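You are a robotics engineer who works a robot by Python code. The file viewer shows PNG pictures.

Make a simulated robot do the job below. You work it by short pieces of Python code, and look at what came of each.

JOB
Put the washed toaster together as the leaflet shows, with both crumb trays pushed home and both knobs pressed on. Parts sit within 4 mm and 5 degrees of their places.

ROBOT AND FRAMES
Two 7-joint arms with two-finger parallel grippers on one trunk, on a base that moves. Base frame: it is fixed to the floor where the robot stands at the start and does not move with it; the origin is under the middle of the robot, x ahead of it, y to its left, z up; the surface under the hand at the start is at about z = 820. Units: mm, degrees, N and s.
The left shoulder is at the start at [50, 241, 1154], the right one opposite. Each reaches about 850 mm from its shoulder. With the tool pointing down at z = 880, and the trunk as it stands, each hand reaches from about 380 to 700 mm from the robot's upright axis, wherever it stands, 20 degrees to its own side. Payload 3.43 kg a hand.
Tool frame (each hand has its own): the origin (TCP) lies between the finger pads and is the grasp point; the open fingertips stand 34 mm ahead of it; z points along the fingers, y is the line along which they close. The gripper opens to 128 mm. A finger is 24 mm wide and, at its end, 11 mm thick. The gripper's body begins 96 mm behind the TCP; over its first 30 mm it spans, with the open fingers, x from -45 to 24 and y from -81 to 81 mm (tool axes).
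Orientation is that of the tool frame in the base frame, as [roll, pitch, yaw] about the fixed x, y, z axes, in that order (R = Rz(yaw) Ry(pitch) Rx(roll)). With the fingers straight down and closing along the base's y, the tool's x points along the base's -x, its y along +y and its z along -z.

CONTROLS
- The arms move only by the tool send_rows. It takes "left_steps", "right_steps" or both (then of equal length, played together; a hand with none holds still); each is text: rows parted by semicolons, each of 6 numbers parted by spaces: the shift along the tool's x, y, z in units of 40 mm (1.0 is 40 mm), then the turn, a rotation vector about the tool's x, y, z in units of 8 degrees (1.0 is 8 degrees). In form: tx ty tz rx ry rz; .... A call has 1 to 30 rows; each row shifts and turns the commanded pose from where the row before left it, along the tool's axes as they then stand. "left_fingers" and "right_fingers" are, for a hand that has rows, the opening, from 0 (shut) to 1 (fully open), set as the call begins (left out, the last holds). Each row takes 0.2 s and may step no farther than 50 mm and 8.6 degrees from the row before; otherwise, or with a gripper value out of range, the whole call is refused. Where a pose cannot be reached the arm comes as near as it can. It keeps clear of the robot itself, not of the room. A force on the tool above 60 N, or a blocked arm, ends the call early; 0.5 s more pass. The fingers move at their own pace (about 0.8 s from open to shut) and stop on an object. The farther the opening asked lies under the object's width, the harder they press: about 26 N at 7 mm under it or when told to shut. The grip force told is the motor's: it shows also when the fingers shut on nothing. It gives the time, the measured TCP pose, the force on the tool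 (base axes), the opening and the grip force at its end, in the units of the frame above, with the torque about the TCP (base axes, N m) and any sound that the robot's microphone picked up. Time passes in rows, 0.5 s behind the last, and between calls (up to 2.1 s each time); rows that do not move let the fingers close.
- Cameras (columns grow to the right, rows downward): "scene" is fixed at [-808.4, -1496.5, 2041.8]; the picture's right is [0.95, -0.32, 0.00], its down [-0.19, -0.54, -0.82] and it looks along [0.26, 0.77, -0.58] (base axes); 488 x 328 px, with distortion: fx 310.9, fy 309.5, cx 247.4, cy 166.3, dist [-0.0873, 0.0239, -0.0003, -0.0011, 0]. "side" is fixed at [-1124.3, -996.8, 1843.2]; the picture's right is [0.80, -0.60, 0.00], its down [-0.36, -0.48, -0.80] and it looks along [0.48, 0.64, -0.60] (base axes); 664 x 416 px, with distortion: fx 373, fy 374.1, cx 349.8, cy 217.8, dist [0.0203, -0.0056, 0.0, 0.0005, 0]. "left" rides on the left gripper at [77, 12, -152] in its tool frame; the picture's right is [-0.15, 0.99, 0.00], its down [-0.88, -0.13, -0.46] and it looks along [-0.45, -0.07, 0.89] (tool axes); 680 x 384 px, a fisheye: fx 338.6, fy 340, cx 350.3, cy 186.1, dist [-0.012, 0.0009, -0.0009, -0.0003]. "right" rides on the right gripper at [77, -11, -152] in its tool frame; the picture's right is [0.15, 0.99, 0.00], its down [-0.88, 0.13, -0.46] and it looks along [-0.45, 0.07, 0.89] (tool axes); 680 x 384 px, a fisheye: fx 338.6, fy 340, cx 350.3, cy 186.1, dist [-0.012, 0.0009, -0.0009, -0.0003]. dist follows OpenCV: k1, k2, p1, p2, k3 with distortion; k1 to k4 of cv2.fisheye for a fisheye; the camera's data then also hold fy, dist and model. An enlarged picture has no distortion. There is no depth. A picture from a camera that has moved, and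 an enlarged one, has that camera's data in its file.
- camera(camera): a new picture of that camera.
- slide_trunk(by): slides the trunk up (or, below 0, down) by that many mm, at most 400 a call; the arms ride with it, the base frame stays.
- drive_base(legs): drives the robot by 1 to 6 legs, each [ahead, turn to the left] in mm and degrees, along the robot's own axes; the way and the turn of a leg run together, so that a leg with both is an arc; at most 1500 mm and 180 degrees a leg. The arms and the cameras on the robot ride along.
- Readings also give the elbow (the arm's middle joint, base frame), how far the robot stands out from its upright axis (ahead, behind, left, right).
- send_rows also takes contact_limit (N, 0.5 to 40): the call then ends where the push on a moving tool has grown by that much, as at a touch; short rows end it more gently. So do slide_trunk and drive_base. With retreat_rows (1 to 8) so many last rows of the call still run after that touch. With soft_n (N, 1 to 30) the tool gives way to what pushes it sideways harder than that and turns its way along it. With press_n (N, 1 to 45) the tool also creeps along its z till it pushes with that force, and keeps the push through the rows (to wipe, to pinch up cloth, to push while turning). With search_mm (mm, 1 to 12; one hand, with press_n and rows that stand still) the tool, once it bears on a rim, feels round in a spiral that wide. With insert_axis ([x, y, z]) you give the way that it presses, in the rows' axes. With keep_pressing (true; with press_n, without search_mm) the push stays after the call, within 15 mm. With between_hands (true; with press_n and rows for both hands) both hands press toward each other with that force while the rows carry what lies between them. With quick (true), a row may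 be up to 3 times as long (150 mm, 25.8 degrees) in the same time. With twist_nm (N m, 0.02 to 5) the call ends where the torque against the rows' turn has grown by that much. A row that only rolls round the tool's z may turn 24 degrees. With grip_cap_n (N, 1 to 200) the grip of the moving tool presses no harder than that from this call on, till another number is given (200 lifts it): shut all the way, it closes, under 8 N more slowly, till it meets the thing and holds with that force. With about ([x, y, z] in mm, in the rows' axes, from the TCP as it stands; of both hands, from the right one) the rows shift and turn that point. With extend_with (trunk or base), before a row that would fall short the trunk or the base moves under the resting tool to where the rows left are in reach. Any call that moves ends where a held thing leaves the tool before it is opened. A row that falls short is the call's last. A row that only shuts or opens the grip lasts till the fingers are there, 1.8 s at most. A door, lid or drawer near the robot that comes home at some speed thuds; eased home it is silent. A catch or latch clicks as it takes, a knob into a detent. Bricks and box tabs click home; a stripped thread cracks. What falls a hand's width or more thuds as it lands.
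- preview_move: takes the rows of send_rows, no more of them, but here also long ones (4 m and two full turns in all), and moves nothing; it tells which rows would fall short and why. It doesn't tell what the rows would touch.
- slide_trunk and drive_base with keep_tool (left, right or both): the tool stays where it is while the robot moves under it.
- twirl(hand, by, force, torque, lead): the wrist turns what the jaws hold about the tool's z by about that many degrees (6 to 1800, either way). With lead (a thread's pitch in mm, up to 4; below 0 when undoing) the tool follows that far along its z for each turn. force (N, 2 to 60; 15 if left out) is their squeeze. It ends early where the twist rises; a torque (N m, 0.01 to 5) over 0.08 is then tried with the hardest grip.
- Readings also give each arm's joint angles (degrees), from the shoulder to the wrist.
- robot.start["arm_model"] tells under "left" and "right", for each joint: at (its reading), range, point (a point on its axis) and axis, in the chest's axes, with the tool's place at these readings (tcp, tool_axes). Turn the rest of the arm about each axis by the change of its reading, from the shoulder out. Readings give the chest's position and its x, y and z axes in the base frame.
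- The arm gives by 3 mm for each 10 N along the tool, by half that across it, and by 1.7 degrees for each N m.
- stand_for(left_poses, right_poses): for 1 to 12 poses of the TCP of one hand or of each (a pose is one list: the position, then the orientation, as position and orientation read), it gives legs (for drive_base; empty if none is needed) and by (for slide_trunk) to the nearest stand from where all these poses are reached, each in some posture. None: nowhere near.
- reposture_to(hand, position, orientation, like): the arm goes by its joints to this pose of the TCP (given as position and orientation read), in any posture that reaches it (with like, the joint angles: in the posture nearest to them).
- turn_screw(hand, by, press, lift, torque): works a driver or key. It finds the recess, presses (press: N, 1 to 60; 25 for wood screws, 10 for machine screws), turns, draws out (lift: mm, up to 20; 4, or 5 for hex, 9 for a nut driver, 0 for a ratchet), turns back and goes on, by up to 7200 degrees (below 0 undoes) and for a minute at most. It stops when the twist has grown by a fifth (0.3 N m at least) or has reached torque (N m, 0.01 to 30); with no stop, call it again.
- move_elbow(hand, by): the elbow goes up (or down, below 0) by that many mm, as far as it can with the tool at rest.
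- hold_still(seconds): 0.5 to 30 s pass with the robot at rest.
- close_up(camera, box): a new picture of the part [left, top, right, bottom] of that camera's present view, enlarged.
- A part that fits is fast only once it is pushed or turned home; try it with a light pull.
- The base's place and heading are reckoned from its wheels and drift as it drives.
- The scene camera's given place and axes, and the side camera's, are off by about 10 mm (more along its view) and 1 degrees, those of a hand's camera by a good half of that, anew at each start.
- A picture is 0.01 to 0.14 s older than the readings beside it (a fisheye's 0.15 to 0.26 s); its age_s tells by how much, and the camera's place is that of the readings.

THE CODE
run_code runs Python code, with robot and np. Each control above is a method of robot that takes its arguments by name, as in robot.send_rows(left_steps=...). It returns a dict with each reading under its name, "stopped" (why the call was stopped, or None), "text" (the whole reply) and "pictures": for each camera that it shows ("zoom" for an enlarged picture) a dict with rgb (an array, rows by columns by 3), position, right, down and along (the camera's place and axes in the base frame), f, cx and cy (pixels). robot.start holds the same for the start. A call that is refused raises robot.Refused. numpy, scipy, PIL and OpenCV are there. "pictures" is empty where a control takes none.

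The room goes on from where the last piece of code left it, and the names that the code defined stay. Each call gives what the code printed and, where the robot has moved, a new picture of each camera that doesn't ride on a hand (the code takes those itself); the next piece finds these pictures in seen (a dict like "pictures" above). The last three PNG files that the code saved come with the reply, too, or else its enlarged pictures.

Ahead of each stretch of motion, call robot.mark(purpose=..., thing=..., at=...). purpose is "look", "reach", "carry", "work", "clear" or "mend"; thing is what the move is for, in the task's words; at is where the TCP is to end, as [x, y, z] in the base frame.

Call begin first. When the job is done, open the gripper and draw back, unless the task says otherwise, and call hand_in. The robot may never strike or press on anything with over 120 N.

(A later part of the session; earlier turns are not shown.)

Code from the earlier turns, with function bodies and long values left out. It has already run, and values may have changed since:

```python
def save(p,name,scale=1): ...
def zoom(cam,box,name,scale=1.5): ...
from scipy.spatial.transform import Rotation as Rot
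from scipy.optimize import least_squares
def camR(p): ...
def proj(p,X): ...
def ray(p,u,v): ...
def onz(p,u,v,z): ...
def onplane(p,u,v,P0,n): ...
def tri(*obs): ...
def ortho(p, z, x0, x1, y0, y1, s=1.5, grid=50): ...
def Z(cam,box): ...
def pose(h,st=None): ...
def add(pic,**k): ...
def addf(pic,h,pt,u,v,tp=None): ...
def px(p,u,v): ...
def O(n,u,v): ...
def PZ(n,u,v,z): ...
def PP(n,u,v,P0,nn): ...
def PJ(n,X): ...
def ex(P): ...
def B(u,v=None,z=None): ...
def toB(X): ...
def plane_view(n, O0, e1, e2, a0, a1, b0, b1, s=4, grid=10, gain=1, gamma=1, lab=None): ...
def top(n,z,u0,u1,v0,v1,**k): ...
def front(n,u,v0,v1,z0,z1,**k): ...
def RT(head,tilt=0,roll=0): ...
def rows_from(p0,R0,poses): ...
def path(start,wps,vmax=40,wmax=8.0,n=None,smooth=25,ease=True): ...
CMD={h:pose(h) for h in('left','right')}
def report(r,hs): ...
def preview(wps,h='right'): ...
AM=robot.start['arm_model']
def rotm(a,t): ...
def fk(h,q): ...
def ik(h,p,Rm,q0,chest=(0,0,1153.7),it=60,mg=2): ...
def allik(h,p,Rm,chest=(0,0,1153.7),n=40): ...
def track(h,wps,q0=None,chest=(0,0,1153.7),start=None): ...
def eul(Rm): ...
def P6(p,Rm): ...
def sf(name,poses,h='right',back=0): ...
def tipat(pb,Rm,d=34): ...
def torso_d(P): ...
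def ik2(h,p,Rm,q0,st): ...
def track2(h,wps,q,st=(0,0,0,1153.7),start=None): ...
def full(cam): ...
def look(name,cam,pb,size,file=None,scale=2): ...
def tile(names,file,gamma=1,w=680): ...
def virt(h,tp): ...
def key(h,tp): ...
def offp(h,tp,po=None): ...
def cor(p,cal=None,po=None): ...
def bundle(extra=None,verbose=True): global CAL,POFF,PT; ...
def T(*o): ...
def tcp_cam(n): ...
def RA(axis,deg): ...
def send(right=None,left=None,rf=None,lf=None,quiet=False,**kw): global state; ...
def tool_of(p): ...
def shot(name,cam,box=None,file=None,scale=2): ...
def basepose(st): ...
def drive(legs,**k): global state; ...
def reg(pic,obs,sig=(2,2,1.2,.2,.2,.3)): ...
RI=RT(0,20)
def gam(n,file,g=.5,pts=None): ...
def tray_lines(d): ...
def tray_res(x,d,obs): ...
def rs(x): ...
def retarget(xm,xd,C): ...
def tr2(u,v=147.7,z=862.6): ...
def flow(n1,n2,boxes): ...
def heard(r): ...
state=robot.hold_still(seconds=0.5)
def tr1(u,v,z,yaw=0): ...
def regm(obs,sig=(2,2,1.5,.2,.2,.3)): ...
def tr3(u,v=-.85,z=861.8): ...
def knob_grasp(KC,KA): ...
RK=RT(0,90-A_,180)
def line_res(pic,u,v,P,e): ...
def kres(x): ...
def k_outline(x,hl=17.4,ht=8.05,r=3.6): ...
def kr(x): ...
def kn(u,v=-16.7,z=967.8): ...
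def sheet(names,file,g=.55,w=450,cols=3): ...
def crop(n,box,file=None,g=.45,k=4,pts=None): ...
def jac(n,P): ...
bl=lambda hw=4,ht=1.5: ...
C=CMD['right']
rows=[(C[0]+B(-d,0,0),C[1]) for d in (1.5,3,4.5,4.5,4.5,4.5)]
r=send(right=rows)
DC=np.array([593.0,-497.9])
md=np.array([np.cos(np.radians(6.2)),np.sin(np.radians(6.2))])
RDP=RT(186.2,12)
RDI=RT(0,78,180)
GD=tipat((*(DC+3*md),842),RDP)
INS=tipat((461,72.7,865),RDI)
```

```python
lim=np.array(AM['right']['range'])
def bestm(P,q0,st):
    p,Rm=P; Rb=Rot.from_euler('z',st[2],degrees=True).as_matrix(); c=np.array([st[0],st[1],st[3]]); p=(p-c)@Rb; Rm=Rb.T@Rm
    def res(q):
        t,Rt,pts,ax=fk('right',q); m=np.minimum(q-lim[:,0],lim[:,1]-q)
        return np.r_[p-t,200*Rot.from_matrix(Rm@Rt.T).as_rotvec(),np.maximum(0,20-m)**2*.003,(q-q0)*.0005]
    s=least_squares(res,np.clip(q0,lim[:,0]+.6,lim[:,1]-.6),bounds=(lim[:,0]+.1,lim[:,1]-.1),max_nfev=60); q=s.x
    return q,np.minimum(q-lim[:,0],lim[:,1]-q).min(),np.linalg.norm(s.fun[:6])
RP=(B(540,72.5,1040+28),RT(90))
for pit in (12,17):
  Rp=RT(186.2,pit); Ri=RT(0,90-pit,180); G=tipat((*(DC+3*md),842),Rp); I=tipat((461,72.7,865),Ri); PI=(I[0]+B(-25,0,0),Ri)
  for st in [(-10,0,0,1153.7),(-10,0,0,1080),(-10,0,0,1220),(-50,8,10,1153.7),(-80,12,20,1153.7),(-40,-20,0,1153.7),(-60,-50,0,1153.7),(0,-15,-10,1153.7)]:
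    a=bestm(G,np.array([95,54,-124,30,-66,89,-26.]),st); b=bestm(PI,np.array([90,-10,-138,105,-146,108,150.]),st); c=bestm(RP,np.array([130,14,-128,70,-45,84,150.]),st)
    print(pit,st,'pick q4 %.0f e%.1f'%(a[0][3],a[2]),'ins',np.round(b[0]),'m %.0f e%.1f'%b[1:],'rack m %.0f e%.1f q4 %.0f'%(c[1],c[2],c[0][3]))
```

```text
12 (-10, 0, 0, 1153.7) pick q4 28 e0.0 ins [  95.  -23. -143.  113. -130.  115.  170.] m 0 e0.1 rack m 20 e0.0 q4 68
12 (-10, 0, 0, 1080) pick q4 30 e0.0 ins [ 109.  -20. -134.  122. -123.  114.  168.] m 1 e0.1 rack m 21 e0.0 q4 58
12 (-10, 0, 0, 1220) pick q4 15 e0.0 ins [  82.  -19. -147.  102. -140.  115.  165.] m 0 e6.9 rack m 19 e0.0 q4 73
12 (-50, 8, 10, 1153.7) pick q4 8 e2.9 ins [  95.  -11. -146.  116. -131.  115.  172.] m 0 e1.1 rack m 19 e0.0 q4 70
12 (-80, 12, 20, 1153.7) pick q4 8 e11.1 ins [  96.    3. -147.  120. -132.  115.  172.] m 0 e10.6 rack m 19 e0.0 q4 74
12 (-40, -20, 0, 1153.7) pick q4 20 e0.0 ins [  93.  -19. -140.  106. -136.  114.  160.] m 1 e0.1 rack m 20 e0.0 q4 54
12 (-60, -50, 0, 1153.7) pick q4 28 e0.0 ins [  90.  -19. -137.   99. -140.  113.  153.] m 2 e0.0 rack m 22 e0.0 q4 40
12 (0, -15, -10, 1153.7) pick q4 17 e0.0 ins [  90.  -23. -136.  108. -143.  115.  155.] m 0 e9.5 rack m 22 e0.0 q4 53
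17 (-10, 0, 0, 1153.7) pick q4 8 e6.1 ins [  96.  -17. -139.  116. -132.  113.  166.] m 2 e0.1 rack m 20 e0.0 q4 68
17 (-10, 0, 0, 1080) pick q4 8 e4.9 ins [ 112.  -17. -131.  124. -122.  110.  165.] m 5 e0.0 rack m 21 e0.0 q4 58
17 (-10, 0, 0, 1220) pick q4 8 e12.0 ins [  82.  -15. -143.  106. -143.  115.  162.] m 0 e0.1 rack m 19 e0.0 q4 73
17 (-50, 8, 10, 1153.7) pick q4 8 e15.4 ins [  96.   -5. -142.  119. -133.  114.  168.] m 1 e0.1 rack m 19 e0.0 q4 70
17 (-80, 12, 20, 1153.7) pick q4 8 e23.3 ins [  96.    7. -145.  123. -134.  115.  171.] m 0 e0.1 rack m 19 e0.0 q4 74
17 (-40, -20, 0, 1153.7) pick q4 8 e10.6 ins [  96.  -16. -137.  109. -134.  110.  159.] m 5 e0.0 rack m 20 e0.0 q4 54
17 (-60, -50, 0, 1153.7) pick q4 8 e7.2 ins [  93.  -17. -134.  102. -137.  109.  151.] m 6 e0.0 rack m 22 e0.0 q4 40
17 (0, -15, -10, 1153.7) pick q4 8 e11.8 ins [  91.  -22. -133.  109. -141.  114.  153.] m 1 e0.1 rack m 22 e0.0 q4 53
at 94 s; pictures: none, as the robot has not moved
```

```python
def jpath(qa,qb,st=(-10,0,0,1153.7),n=11,h='right'):
    c=np.array([st[0],st[1],st[3]]); Rb=Rot.from_euler('z',st[2],degrees=True).as_matrix(); out=[]
    for s in np.linspace(0,1,n):
        q=np.array(qa)*(1-s)+np.array(qb)*s; t,Rt,pts,ax=fk(h,q); out.append((Rb@t+c,Rb@Rt,Rb@pts[3]+c,Rb@pts[5]+c,torso_d(np.array([t,t+Rt@[77,0,-152],pts[5],(pts[3]+pts[5])/2])).min()))
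    a,b=out[0][0],out[-1][0]; e=(b-a)/np.linalg.norm(b-a)
    for t,Rt,el,wr,td in out:
        print('tcp',np.round(toB(t)),'z',np.round(toB(Rt[:,2]),1),'x',np.round(toB(Rt[:,0]),1),'cam',np.round(toB(t+Rt@[77,0,-152])),'el',np.round(toB(el)),'dev %.0f torso %.0f'%(np.linalg.norm(np.cross(t-a,e)),td))
ST=(-10,0,0,1153.7)
LIFT=(B(540,-470,980),RT(186,0))
qL=ik2('right',*LIFT,np.array([73,65,-67,50,-104,100,-18.]),ST)[0]; print(np.round(qL))
PI2=(INS[0]+B(-50,-10,30),RDI)
qA=ik2('right',*PI2,np.array([0,5,-58,113,107,84,69.]),ST)[0]; qB=ik2('right',*PI2,np.array([0,5,-58,113,-74,-83,-111.]),ST)[0]
print(np.round(qA)); jpath(qL,qA); print(np.round(qB)); jpath(qL,qB)
for hd in (75,-105):
    print('rack pick',hd); allik('right',B(560,-260,905),RT(hd),chest=(-10,0,1153.7),n=30)
for hd in (90,-90):
    print('rack place',hd); allik('right',B(540,72,1068),RT(hd),chest=(-10,0,1153.7),n=30)
```

```text
[ 76.  90. -64.  79. -92. 101.   3.]
[ 15.  10. -78. 119. 114. 108.  71.]
tcp [ 540. -470.  980.] z [-0.  0. -1.] x [ 1.   0.1 -0. ] cam [ 617. -462. 1132.] el [ 246. -497. 1158.] dev 0 torso 439
tcp [ 508. -323.  943.] z [-0.3  0.3 -0.9] x [ 0.9  0.3 -0.2] cam [ 621. -346. 1068.] el [ 283. -477. 1141.] dev 20 torso 408
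tcp [ 438. -203.  941.] z [-0.6  0.5 -0.7] x [ 0.8  0.4 -0.4] cam [ 589. -239. 1012.] el [ 312. -454. 1116.] dev 19 torso 294
tcp [ 364. -122.  977.] z [-0.8  0.5 -0.3] x [ 0.5  0.6 -0.6] cam [ 532. -147.  973.] el [ 334. -428. 1084.] dev 84 torso 205
tcp [ 313.  -80. 1038.] z [-0.9  0.4  0.2] x [ 0.2  0.8 -0.6] cam [462. -76. 956.] el [ 345. -399. 1048.] dev 157 torso 157
tcp [ 303.  -67. 1098.] z [-0.7  0.2  0.7] x [-0.2  0.8 -0.5] cam [394. -26. 959.] el [ 347. -369. 1009.] dev 210 torso 151
tcp [ 332.  -65. 1132.] z [-0.3 -0.1  0.9] x [-0.6  0.8 -0.2] cam [338.   5. 977.] el [ 338. -339.  970.] dev 227 torso 180
tcp [ 382.  -59. 1123.] z [ 0.2 -0.2  1. ] x [-0.7  0.7  0.3] cam [300.  23. 998.] el [ 319. -307.  933.] dev 205 torso 177
tcp [ 422.  -36. 1069.] z [ 0.6 -0.3  0.7] x [-0.6  0.4  0.7] cam [ 278.   35. 1012.] el [ 291. -276.  901.] dev 151 torso 122
tcp [426.   6. 986.] z [ 0.9 -0.2  0.3] x [-0.3  0.2  0.9] cam [ 263.   47. 1016.] el [ 255. -245.  875.] dev 79 torso 71
tcp [378.  63. 902.] z [ 1.  -0.  -0.2] x [0.2 0.  1. ] cam [ 245.   63. 1009.] el [ 213. -215.  857.] dev 0 torso 32
[  14.   10.  -77.  119.  -66. -107. -110.]
tcp [ 540. -470.  980.] z [-0.  0. -1.] x [ 1.   0.1 -0. ] cam [ 617. -462. 1132.] el [ 246. -497. 1158.] dev 0 torso 439
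tcp [ 616. -357.  931.] z [ 0.2  0.1 -1. ] x [0.9 0.5 0.2] cam [ 652. -343. 1097.] el [ 283. -477. 1141.] dev 112 torso 419
tcp [ 651. -224.  892.] z [ 0.3  0.4 -0.9] x [0.6 0.7 0.5] cam [ 647. -230. 1062.] el [ 312. -454. 1115.] dev 187 torso 394
tcp [645. -90. 872.] z [ 0.4  0.6 -0.7] x [0.3 0.6 0.7] cam [ 612. -135. 1033.] el [ 334. -428. 1083.] dev 220 torso 363
tcp [612.  25. 876.] z [ 0.4  0.8 -0.4] x [0.  0.5 0.9] cam [ 558.  -62. 1012.] el [ 345. -399. 1046.] dev 217 torso 325
tcp [567. 107. 899.] z [ 0.4  0.9 -0.2] x [-0.1  0.2  1. ] cam [495. -12. 998.] el [ 346. -369. 1007.] dev 194 torso 280
tcp [526. 151. 930.] z [0.5 0.9 0.1] x [-0.2  0.   1. ] cam [433.  22. 991.] el [ 336. -339.  968.] dev 170 torso 229
tcp [493. 158. 952.] z [0.7 0.7 0.2] x [-0.3 -0.1  1. ] cam [374.  43. 989.] el [ 316. -307.  931.] dev 150 torso 175
tcp [466. 139. 955.] z [0.8 0.5 0.2] x [-0.2 -0.1  1. ] cam [322.  56. 994.] el [ 287. -276.  899.] dev 122 torso 120
tcp [431. 104. 936.] z [1.  0.2 0.1] x [-0.1 -0.1  1. ] cam [ 280.   62. 1001.] el [ 250. -246.  873.] dev 73 torso 69
tcp [378.  63. 902.] z [ 1.  -0.  -0.2] x [0.2 0.  1. ] cam [ 245.   63. 1009.] el [ 208. -216.  855.] dev 0 torso 29
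rack pick 75
   [ 130.   65. -145.   95.  -75.   72.  145.] elbow [ 158. -518. 1231.]
   [  39.   58.  -21.   95. -114.  113.  142.] elbow [ 161. -501. 1033.]
   [  38.   58.  -20.   95.   65. -113.  -38.] elbow [ 161. -500. 1032.]
   [-40. 125.  16.  95. 117. -60. -39.] elbow [ 173. -491. 1281.]
   [-51. 114.  37.  95. -76.  72. 145.] elbow [ 158. -519. 1228.]
   [-59. 111.  48.  95. 100. -77. -34.] elbow [ 154. -525. 1207.]
   [ 71. -17.  69.  95. 107. 106.  53.] elbow [ 328. -169. 1063.]
   [  83.  -20.   84.   95.  -84.  -94. -129.] elbow [ 337. -155. 1122.]
   [ 116.  -11.  125.   95. -117.  -61. -123.] elbow [ 321. -197. 1279.]
   [129.   1. 143.  95.  40.  47.  70.] elbow [ 292. -258. 1334.]
rack pick -105
   [ 130.   65. -145.   95.  -75.   71.  -35.] elbow [ 158. -518. 1231.]
   [ 114.   71. -122.   95.  -83.   80.  -33.] elbow [ 152. -529. 1191.]
   [ 109.   72. -116.   95.   95.  -82.  147.] elbow [ 151. -530. 1183.]
   [  39.   58.  -20.   95. -114.  113.  -38.] elbow [ 161. -500. 1032.]
   [-38. 135.   5.  95. 129. -52. 134.] elbow [ 190. -461. 1314.]
   [-54. 113.  41.  95. -78.  74. -34.] elbow [ 156. -522. 1219.]
   [-64. 110.  55.  95.  98. -79. 147.] elbow [ 152. -528. 1196.]
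   [  71.  -17.   69.   95.  107.  106. -127.] elbow [ 328. -168. 1064.]
   [  88.  -20.   90.   95.   92.   89. -130.] elbow [ 338. -154. 1146.]
   [ 110.  -15.  117.   95. -109.  -67.   54.] elbow [ 329. -179. 1250.]
   [ 112.  -14.  120.   95.   68.   65. -125.] elbow [ 326. -185. 1260.]
   [ 130.    3.  145.   95.   36.   46. -107.] elbow [ 288. -267. 1339.]
rack place 90
   [ 135.    6. -145.   68.  -29.   76.  141.] elbow [ 272. -262. 1360.]
   [ 120.   18. -114.   68.  122.  -89.  -26.] elbow [ 304. -317. 1299.]
   [ 95.  18. -69.  68. -94. 113. 161.] elbow [ 338. -320. 1188.]
   [  95.   18.  -69.   68.   86. -113.  -19.] elbow [ 338. -320. 1188.]
rack place -90
   [ 131.   10. -136.   68.  -39.   79.  -34.] elbow [ 282. -283. 1344.]
   [ 121.   17. -115.   68.  -58.   89.  -26.] elbow [ 303. -317. 1301.]
   [ 118.   18. -110.   68.  119.  -91.  156.] elbow [ 307. -321. 1290.]
   [109.  20. -93.  68. -75. 100. -21.] elbow [ 322. -330. 1249.]
   [ 95.  18. -69.  68. -94. 113. -19.] elbow [ 338. -320. 1188.]
at 94 s; pictures: none, as the robot has not moved
```

```python
from scipy.optimize import minimize
def loc(P,st):
    Rb=Rot.from_euler('z',st[2],degrees=True).as_matrix(); c=np.array([st[0],st[1],st[3]]); return (P[0]-c)@Rb,Rb.T@P[1]
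def maxm(P,q0,st):
    p,Rm=loc(P,st)
    def eq(x):
        t,Rt,_,_=fk('right',x[:7]); return np.r_[(p-t)/10,20*Rot.from_matrix(Rm@Rt.T).as_rotvec()]
    s=minimize(lambda x:-x[7],np.r_[q0,0],jac=lambda x:np.r_[np.zeros(7),-1],constraints=[{'type':'eq','fun':eq},{'type':'ineq','fun':lambda x:np.r_[x[:7]-lim[:,0]-x[7],lim[:,1]-x[:7]-x[7]]}],method='SLSQP',options=dict(maxiter=60,ftol=1e-4))
    return s.x[:7],s.x[7],np.abs(eq(s.x)).max()
def reach(P,st):
    p,Rm=loc(P,st); return np.linalg.norm(p-Rm[:,2]*236-np.array([50,-241,0]))
print('reach at q4=28',reach(GD,(-10,0,0,1153.7)),'at 20',reach(GD,(-20,0,0,1153.7)))
for pit in (12,16):
  Rp=RT(186.2,pit); Ri=RT(0,90-pit,180); G=tipat((*(DC+3*md),842),Rp); I=tipat((461,72.7,865),Ri); PI=(I[0]+B(-22,0,0),Ri)
  for st in [(-10,0,0,1153.7),(-80,0,0,1153.7),(-130,0,0,1153.7),(-80,-70,0,1153.7),(-130,-140,0,1153.7),(-40,-60,-12,1153.7),(-130,-60,12,1153.7),(-10,0,0,1050),(-10,0,0,980),(-60,-50,0,1060),(-80,0,0,1060)]:
    a=maxm(PI,np.array([90,-10,-138,105,-146,108,150.]),st); b=maxm(I,a[0],st)
    print(pit,st,'pickR %.0f rackR %.0f'%(reach(G,st),reach(RP,st)),np.round(a[0]),'m %.1f %.1f'%(a[1],b[1]),'e %.2f'%a[2])
```

```text
reach at q4=28 601.3623353941662 at 20 608.0528988647812
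12 (-10, 0, 0, 1153.7) pickR 601 rackR 528 [  95.  -22. -144.  113. -130.  114.  170.] m 0.6 2.7 e 0.00
12 (-80, 0, 0, 1153.7) pickR 650 rackR 594 [  93.  -12. -141.  105. -142.  109.  156.] m 5.9 7.3 e 0.00
12 (-130, 0, 0, 1153.7) pickR 687 rackR 641 [  90.   -6. -137.   97. -152.  105.  145.] m 10.4 10.4 e 0.00
12 (-80, -70, 0, 1153.7) pickR 604 rackR 612 [  88.  -19. -134.   92. -144.  111.  146.] m 4.4 6.9 e 0.00
12 (-130, -140, 0, 1153.7) pickR 605 rackR 681 [  74.  -21. -121.   69. -162.  105.  125.] m 2.2 3.1 e 0.00
12 (-40, -60, -12, 1153.7) pickR 616 rackR 620 [  79.  -22. -128.   92. -159.  114.  135.] m 0.7 3.1 e 0.00
12 (-130, -60, 12, 1153.7) pickR 621 rackR 605 [  92.   -7. -140.   97. -139.  108.  153.] m 7.3 8.6 e 0.00
12 (-10, 0, 0, 1050) pickR 602 rackR 566 [ 116.  -19. -131.  125. -119.  111.  166.] m 3.8 6.4 e 0.00
12 (-10, 0, 0, 980) pickR 613 rackR 601 [ 131.  -14. -123.  130. -112.  106.  160.] m 8.6 11.1 e 0.00
12 (-60, -50, 0, 1060) pickR 601 rackR 618 [ 109.  -18. -129.  110. -128.  110.  152.] m 5.0 7.5 e 0.00
12 (-80, 0, 0, 1060) pickR 650 rackR 624 [ 113.  -13. -135.  116. -130.  105.  156.] m 10.4 11.3 e 0.00
16 (-10, 0, 0, 1153.7) pickR 617 rackR 528 [  97.  -20. -141.  115. -130.  112.  168.] m 3.3 5.5 e 0.00
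16 (-80, 0, 0, 1153.7) pickR 666 rackR 594 [  95.  -10. -138.  107. -142.  106.  154.] m 8.6 10.0 e 0.00
16 (-130, 0, 0, 1153.7) pickR 704 rackR 641 [  92.   -4. -134.   99. -150.  102.  143.] m 13.0 12.6 e 0.00
16 (-80, -70, 0, 1153.7) pickR 621 rackR 612 [  90.  -16. -132.   95. -142.  108.  145.] m 6.6 9.1 e 0.00
16 (-130, -140, 0, 1153.7) pickR 623 rackR 681 [  76.  -19. -118.   71. -160.  104.  123.] m 4.0 4.9 e 0.00
16 (-40, -60, -12, 1153.7) pickR 633 rackR 620 [  81.  -20. -125.   94. -156.  112.  134.] m 2.5 5.0 e 0.00
16 (-130, -60, 12, 1153.7) pickR 638 rackR 605 [  94.   -4. -137.   99. -138.  105.  151.] m 9.7 11.1 e 0.00
16 (-10, 0, 0, 1050) pickR 617 rackR 566 [ 118.  -16. -128.  126. -118.  108.  164.] m 7.0 9.6 e 0.00
16 (-10, 0, 0, 980) pickR 627 rackR 601 [ 132.  -11. -121.  130. -111.  103.  157.] m 12.0 14.4 e 0.00
16 (-60, -50, 0, 1060) pickR 617 rackR 618 [ 110.  -15. -127.  111. -126.  107.  150.] m 7.7 10.1 e 0.00
16 (-80, 0, 0, 1060) pickR 666 rackR 624 [ 114.  -10. -133.  117. -129.  102.  153.] m 13.3 14.1 e 0.00
at 94 s; pictures: none, as the robot has not moved
```

```python
X0=-131.8; X1=-8.0; X2=-82.0
sh=lambda P,dx:(P[0]-np.array([dx,0,0.]),P[1])
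RDP=RT(186.2,13); RDI=RT(0,77,180)
GD=tipat((*(DC+3*md),842),RDP); PRED=(GD[0]+np.array([0,0,55.]),RDP)
INS=tipat((461,72.7,865),RDI); PINS=(INS[0]+B(-25,0,0),RDI)
C=CMD['right']; RET=(C[0]-C[1][:,2]*45,C[1])
W1=[RET,(B(400,-230,1010),RT(0,25,180)),sh(PRED,X1-X0)]
LIFT=(GD[0]+B(-10,0,70),RDP)
W2=[sh(GD,X1-X0),sh(LIFT,X1-X0)]
W3=[sh(P,X2-X0) for P in [(B(420,-300,975),RT(0,25,180)),(B(375,-20,925),RT(0,68,180)),PINS,INS]]
q=track2('right',W1+W2+W3,state['right_joint angles'],st=(X0,-.8,0,1153.4),start=C)
preview(W1+W2+W3)
```

```text
[ 390.  -18. 1011.] [ 106.   29. -107.  128. -132.  101.  118.] err 0 torso 186 margin 14 elbowB [ 308. -286. 1226.]
[ 400. -230. 1010.] [ 114.   77. -101.  128. -102.   88.   71.] err 0 torso 193 margin 10 elbowB [ 188. -506. 1186.]
[ 488. -540.  930.] [  98.   61. -109.   28.  -82.  100.  -20.] err 0 torso 241 margin 15 elbowB [ 253. -445. 1169.]
[ 488. -540.  875.] [  89.   60. -107.   26.  -78.   94.  -21.] err 0 torso 239 margin 21 elbowB [ 258. -439. 1144.]
[ 478. -540.  945.] [ 102.   65. -110.   36.  -83.  101.  -17.] err 0 torso 244 margin 14 elbowB [ 239. -462. 1178.]
[ 373. -317.  975.] [ 113.   99. -103.  134. -106.   85.   56.] err 0 torso 262 margin 10 elbowB [  94. -553. 1138.]
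[328. -37. 925.] [ 103.    6. -134.  133. -141.  113.  156.] err 25 torso 101 margin 1 elbowB [ 299. -163. 1210.]
[356.  55. 873.] [  92.  -10. -138.  105. -145.  110.  152.] err 0 torso 120 margin 4 elbowB [ 269.  -88. 1148.]
[381.  55. 873.] [  92.   -7. -138.  103. -148.  107.  150.] err 0 torso 124 margin 8 elbowB [ 277. -100. 1150.]
right hand would fall short: row 7, 8, 9 (row 7: joint 4 at its end (1 is at the shoulder); short by 227.0 mm and 34.0 degrees; another posture of the arm reaches the last pose; with extend_with the robot looks for a place from which the rows are in reach)
at 94 s; pictures: scene, side
```

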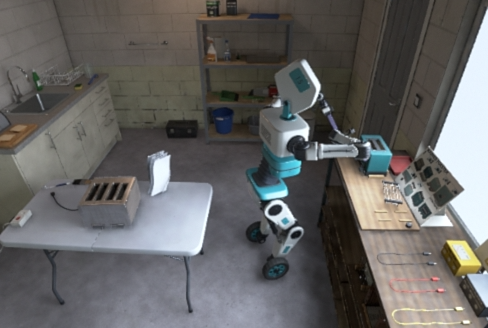

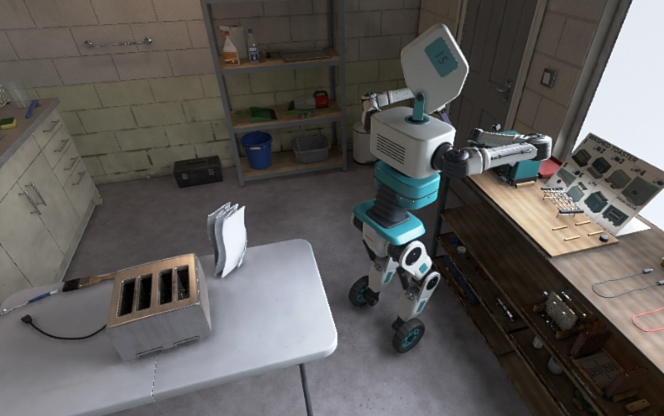

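```python
CARRY=[(B(440,-300,965),RT(0,0,180)),(B(400,-60,950),RT(0,15,180)),(B(392,62,925),RT(0,42,180)),PINS]
W3=[sh(P,X2-X0) for P in CARRY+[INS]]
q=track2('right',W1+W2+W3,state['right_joint angles'],st=(X0,-.8,0,1153.4),start=C)
preview(W1+W2+W3)
RET2=[sh(P,X2-X0) for P in [(INS[0]+B(10,0,0),RDI),(INS[0]+B(-35,0,8),RT(0,74,180)),(B(392,50,930),RT(0,40,180)),(B(420,-100,965),RT(0,10,180)),(B(555,-260,965),RT(-105+360)),(B(555,-260,905),RT(255)),(B(500,-220,1110),RT(260)),(B(540,72,1120),RT(270)),(B(540,72,1068),RT(270))]]
q=track2('right',RET2,q,st=(X0,-.8,0,1153.4),start=W3[-1])
preview(W1+W2+W3+RET2)
```

```text
[ 390.  -18. 1011.] [ 106.   29. -107.  128. -132.  101.  118.] err 0 torso 186 margin 14 elbowB [ 308. -286. 1226.]
[ 400. -230. 1010.] [ 114.   77. -101.  128. -102.   88.   71.] err 0 torso 193 margin 10 elbowB [ 188. -506. 1186.]
[ 488. -540.  930.] [  98.   61. -109.   28.  -82.  100.  -20.] err 0 torso 241 margin 15 elbowB [ 253. -445. 1169.]
[ 488. -540.  875.] [  89.   60. -107.   26.  -78.   94.  -21.] err 0 torso 239 margin 21 elbowB [ 258. -439. 1144.]
[ 478. -540.  945.] [ 102.   65. -110.   36.  -83.  101.  -17.] err 0 torso 244 margin 14 elbowB [ 239. -462. 1178.]
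[ 393. -317.  965.] [ 114.   81. -107.  107.  -85.   95.   46.] err 0 torso 259 margin 15 elbowB [ 171. -518. 1174.]
[353. -77. 950.] [ 108.   46. -106.  121.  -96.   83.   95.] err 0 torso 216 margin 22 elbowB [ 287. -375. 1219.]
[345.  45. 925.] [ 102.   15. -112.  117. -123.   92.  126.] err 0 torso 161 margin 22 elbowB [ 309. -207. 1210.]
[356.  55. 873.] [  91.   -9. -138.  105. -146.  111.  152.] err 0 torso 121 margin 4 elbowB [ 271.  -91. 1145.]
[381.  55. 873.] [  92.   -7. -138.  103. -148.  107.  150.] err 0 torso 125 margin 8 elbowB [ 277. -101. 1149.]
every row is in reach
[391.  55. 873.] [  92.   -6. -138.  102. -149.  106.  149.] err 0 torso 126 margin 9 elbowB [ 280. -105. 1151.]
[346.  55. 881.] [  94.   -9. -135.  108. -143.  110.  151.] err 0 torso 121 margin 5 elbowB [ 272.  -92. 1158.]
[345.  33. 930.] [ 109.   15. -117.  119. -117.   85.  128.] err 0 torso 130 margin 15 elbowB [ 302. -214. 1245.]
[ 373. -117.  965.] [ 115.   52. -112.  116.  -87.   81.   82.] err 0 torso 185 margin 22 elbowB [ 266. -408. 1233.]
[ 508. -277.  965.] [ 109.   59. -111.   77.  -80.   89.  -39.] err 0 torso 233 margin 26 elbowB [ 254. -437. 1205.]
[ 508. -277.  905.] [ 103.   59. -113.   77.  -81.   81.  -39.] err 0 torso 238 margin 30 elbowB [ 258. -437. 1186.]
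[ 453. -237. 1110.] [ 129.   55. -113.   82.  -70.  103.  -35.] err 0 torso 229 margin 12 elbowB [ 236. -431. 1269.]
[ 493.   55. 1120.] [ 113.   -5. -115.   14.  -59.  106.  -51.] err 0 torso 115 margin 9 elbowB [ 260. -111. 1264.]
[ 493.   55. 1068.] [ 112.    3. -115.   34.  -59.   96.  -42.] err 0 torso 132 margin 19 elbowB [ 280. -153. 1262.]
every row is in reach
at 94 s; pictures: scene, side
```

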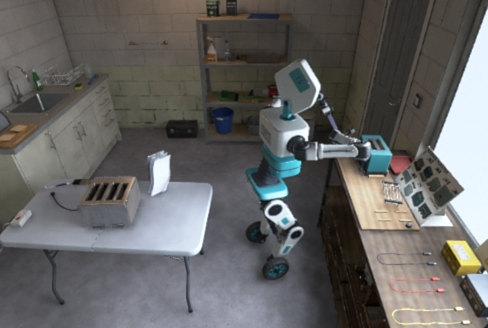

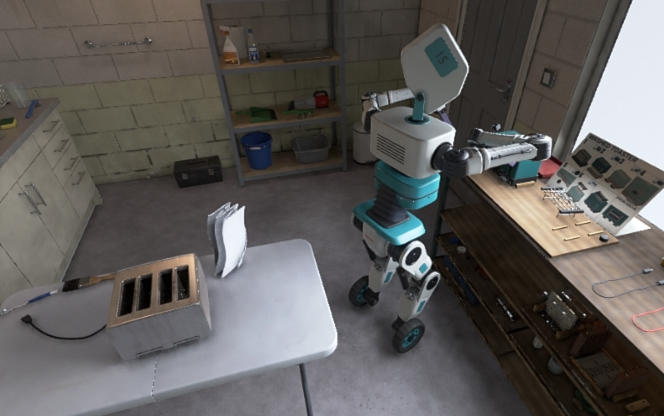

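```python
wig=[(INS[0]+B(-8,a,b),RDI) for a,b in[(4,0),(0,4),(-4,0),(0,-4)]]
for x2 in (-8,-30,-50,-70):
    W3=[sh(P,x2-X0) for P in CARRY+wig+[INS,(INS[0]+B(14,0,0),RDI)]]
    print(x2); preview(W1+W2+W3)
```

```text
-8
right hand would fall short: row 9 (row 9: the arm would meet the robot's body; short by 4.0 mm and 2.0 degrees; another posture of the arm reaches the last pose; with extend_with the robot looks for a place from which the rows are in reach)
-30
every row is in reach
-50
every row is in reach
-70
every row is in reach
at 94 s; pictures: scene, side
```

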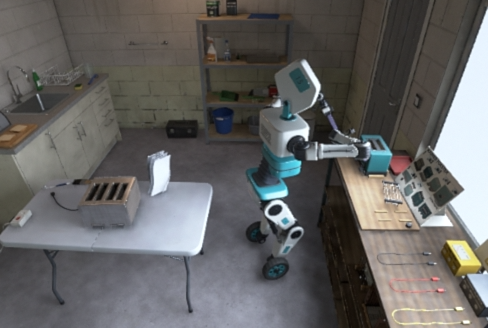

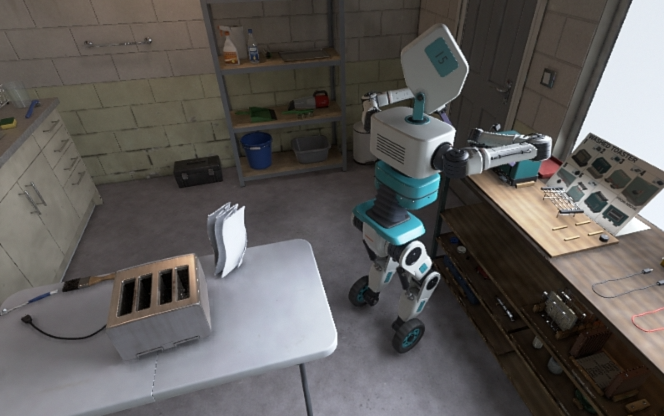

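```python
X2=-66.
C=CMD['right']; N=(C[0]+B(2,0,-.6),C[1]); RET=(N[0]-N[1][:,2]*45,N[1])
robot.mark(purpose='clear',thing='lever knob',at=RET[0].tolist())
r=send(right=[N,N,N],rf=48,quiet=True); print(r['stopped'],r['right_finger_gap'],r['right_contact_force'])
P1=sh(PRED,X1-X0)
rows=path(N,[RET,(B(400,-230,1010),RT(0,25,180)),P1],vmax=42)
k=3
r=send(right=rows[:k],quiet=True) if False else None
robot.mark(purpose='reach',thing='dial',at=P1[0].tolist())
r=send(right=rows,rf=44); heard(r); print(len(rows))
look('L24','left',(460,20,930),260,file='a.png')
shot('Rf6','right',file='b.png')
```

```text
None 48.3 [0.3, 1.1, -0.3]
t 99.0 stopped: None
right B [ 486.3 -537.9  929. ] err [-1.2  2.  -1.1] [ 0.4  0.3 -0.2] F [ 0.1  0.9 -0.1] T [-0.01, 0.01, -0.02] gap 43.9 0.2 q [94.9, 61.4, -102.8, 27.7, -85.5, 100.8, -20.0]
right joints allow a turn about the tool's z of [190.0, -150.0]
chest [-133.0, 0.0, 1154.6]
   extra: []
16
at 99 s; pictures: scene, side, a.png, b.png
```

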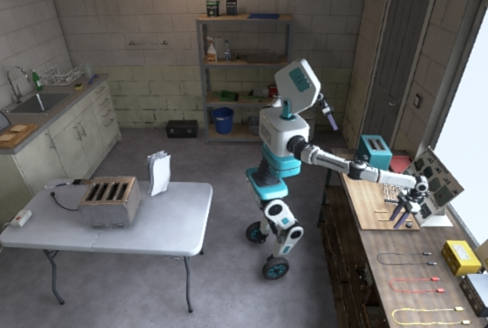

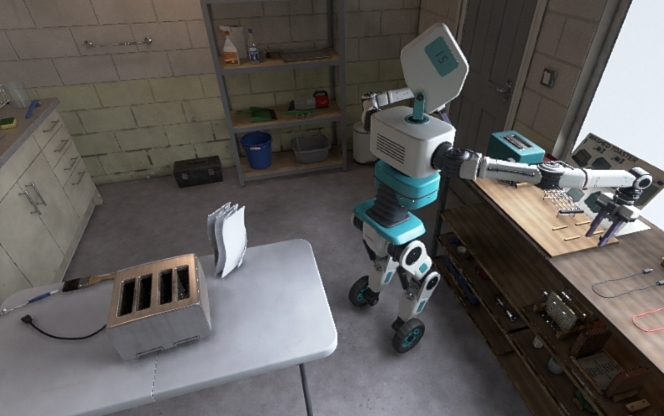

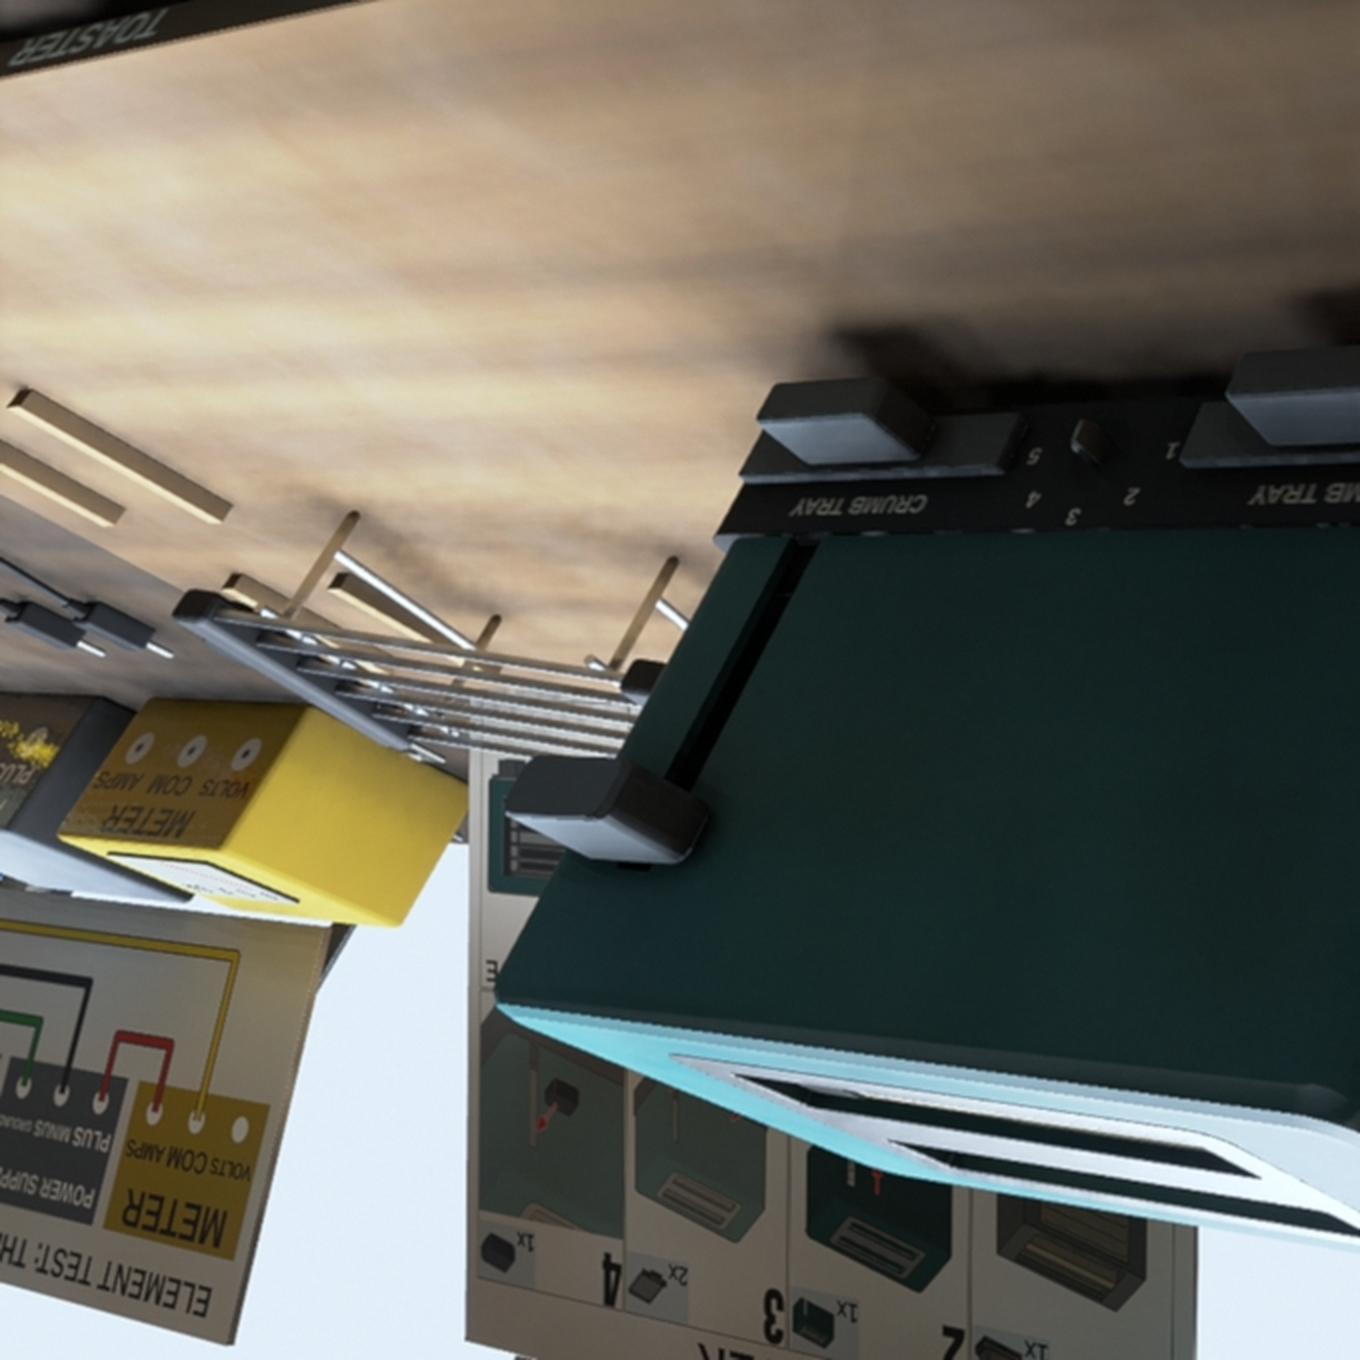

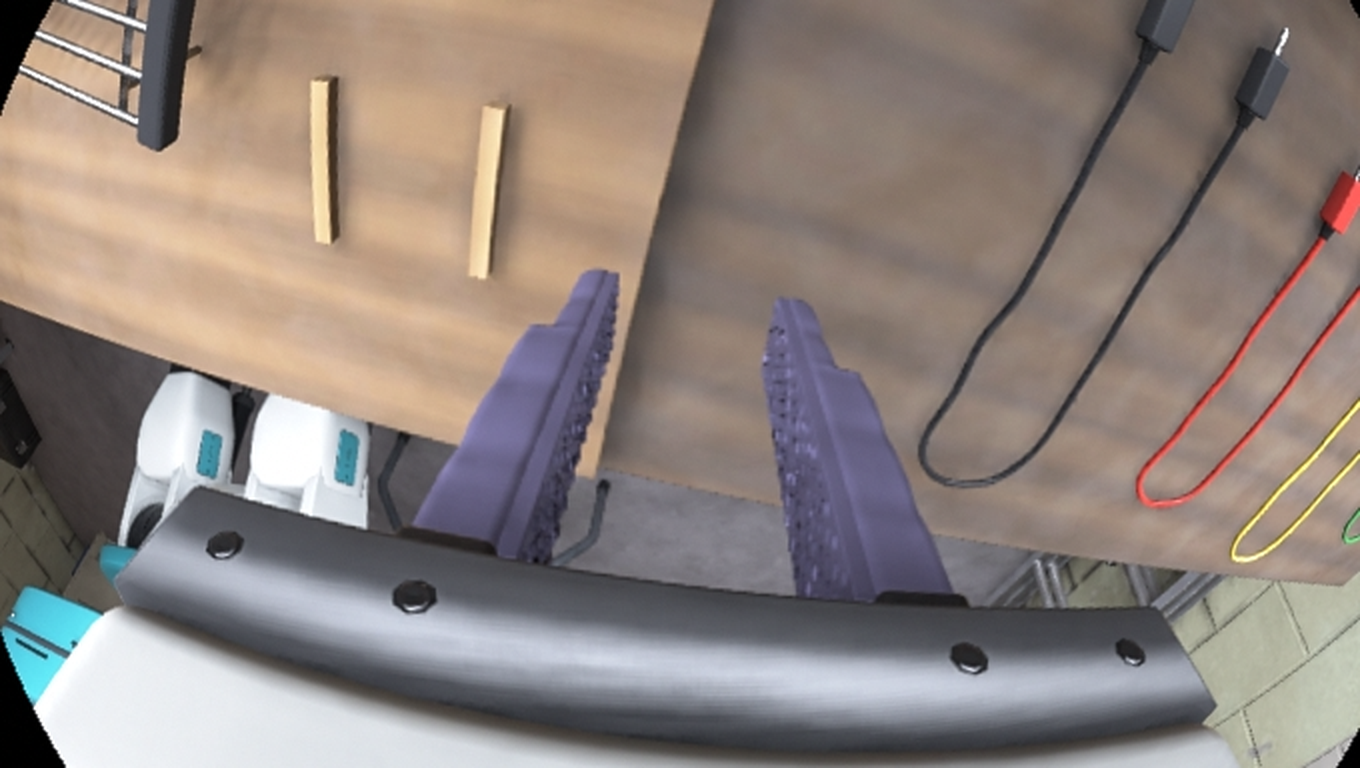

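```python
look('L25','left',(460,72.7,866),60); look('L26','left',(550,-260,870),260); look('R32','right',(520,-360,870),200)
robot.mark(purpose='reach',thing='dial',at=PRED[0].tolist())
drive([[124,0]])
look('R33','right',(590,-480,845),130,file='a.png')
look('L27','left',(460,72.7,866),60); gam('L27','b.png',.45); gam('L25','c.png',.45)
```

```text
t 100.5 stopped: None
right B [ 599.6 -496.1  928.2] err [-4.1  1.2 -2.8] [-0.   0.2 -0.3] F [ 0.2 -0.7  0.3] T [-0.04, 0.04, -0.05] gap 43.9 0.1 q [95.0, 61.6, -102.9, 28.3, -85.7, 100.7, -19.6]
left B [ 432.7  381.3 1007.8] err [-2.  -1.2 -2.1] [-0.   0.1 -0.2] F [-0.6  0.1  0.1] T [-0.01, 0.02, -0.01] gap 0.0 20.2 q [79.3, 58.1, -68.6, 97.0, -80.1, 67.5, -172.5]
chest [-8.4, -0.1, 1155.7]
[-6.3, 2.7, -0.0] [[1.0, -0.0025, -0.0005], [0.0025, 1.0, 0.0], [0.0005, 0.0, 1.0]]
at 100 s; pictures: scene, side, a.png, b.png, c.png
```

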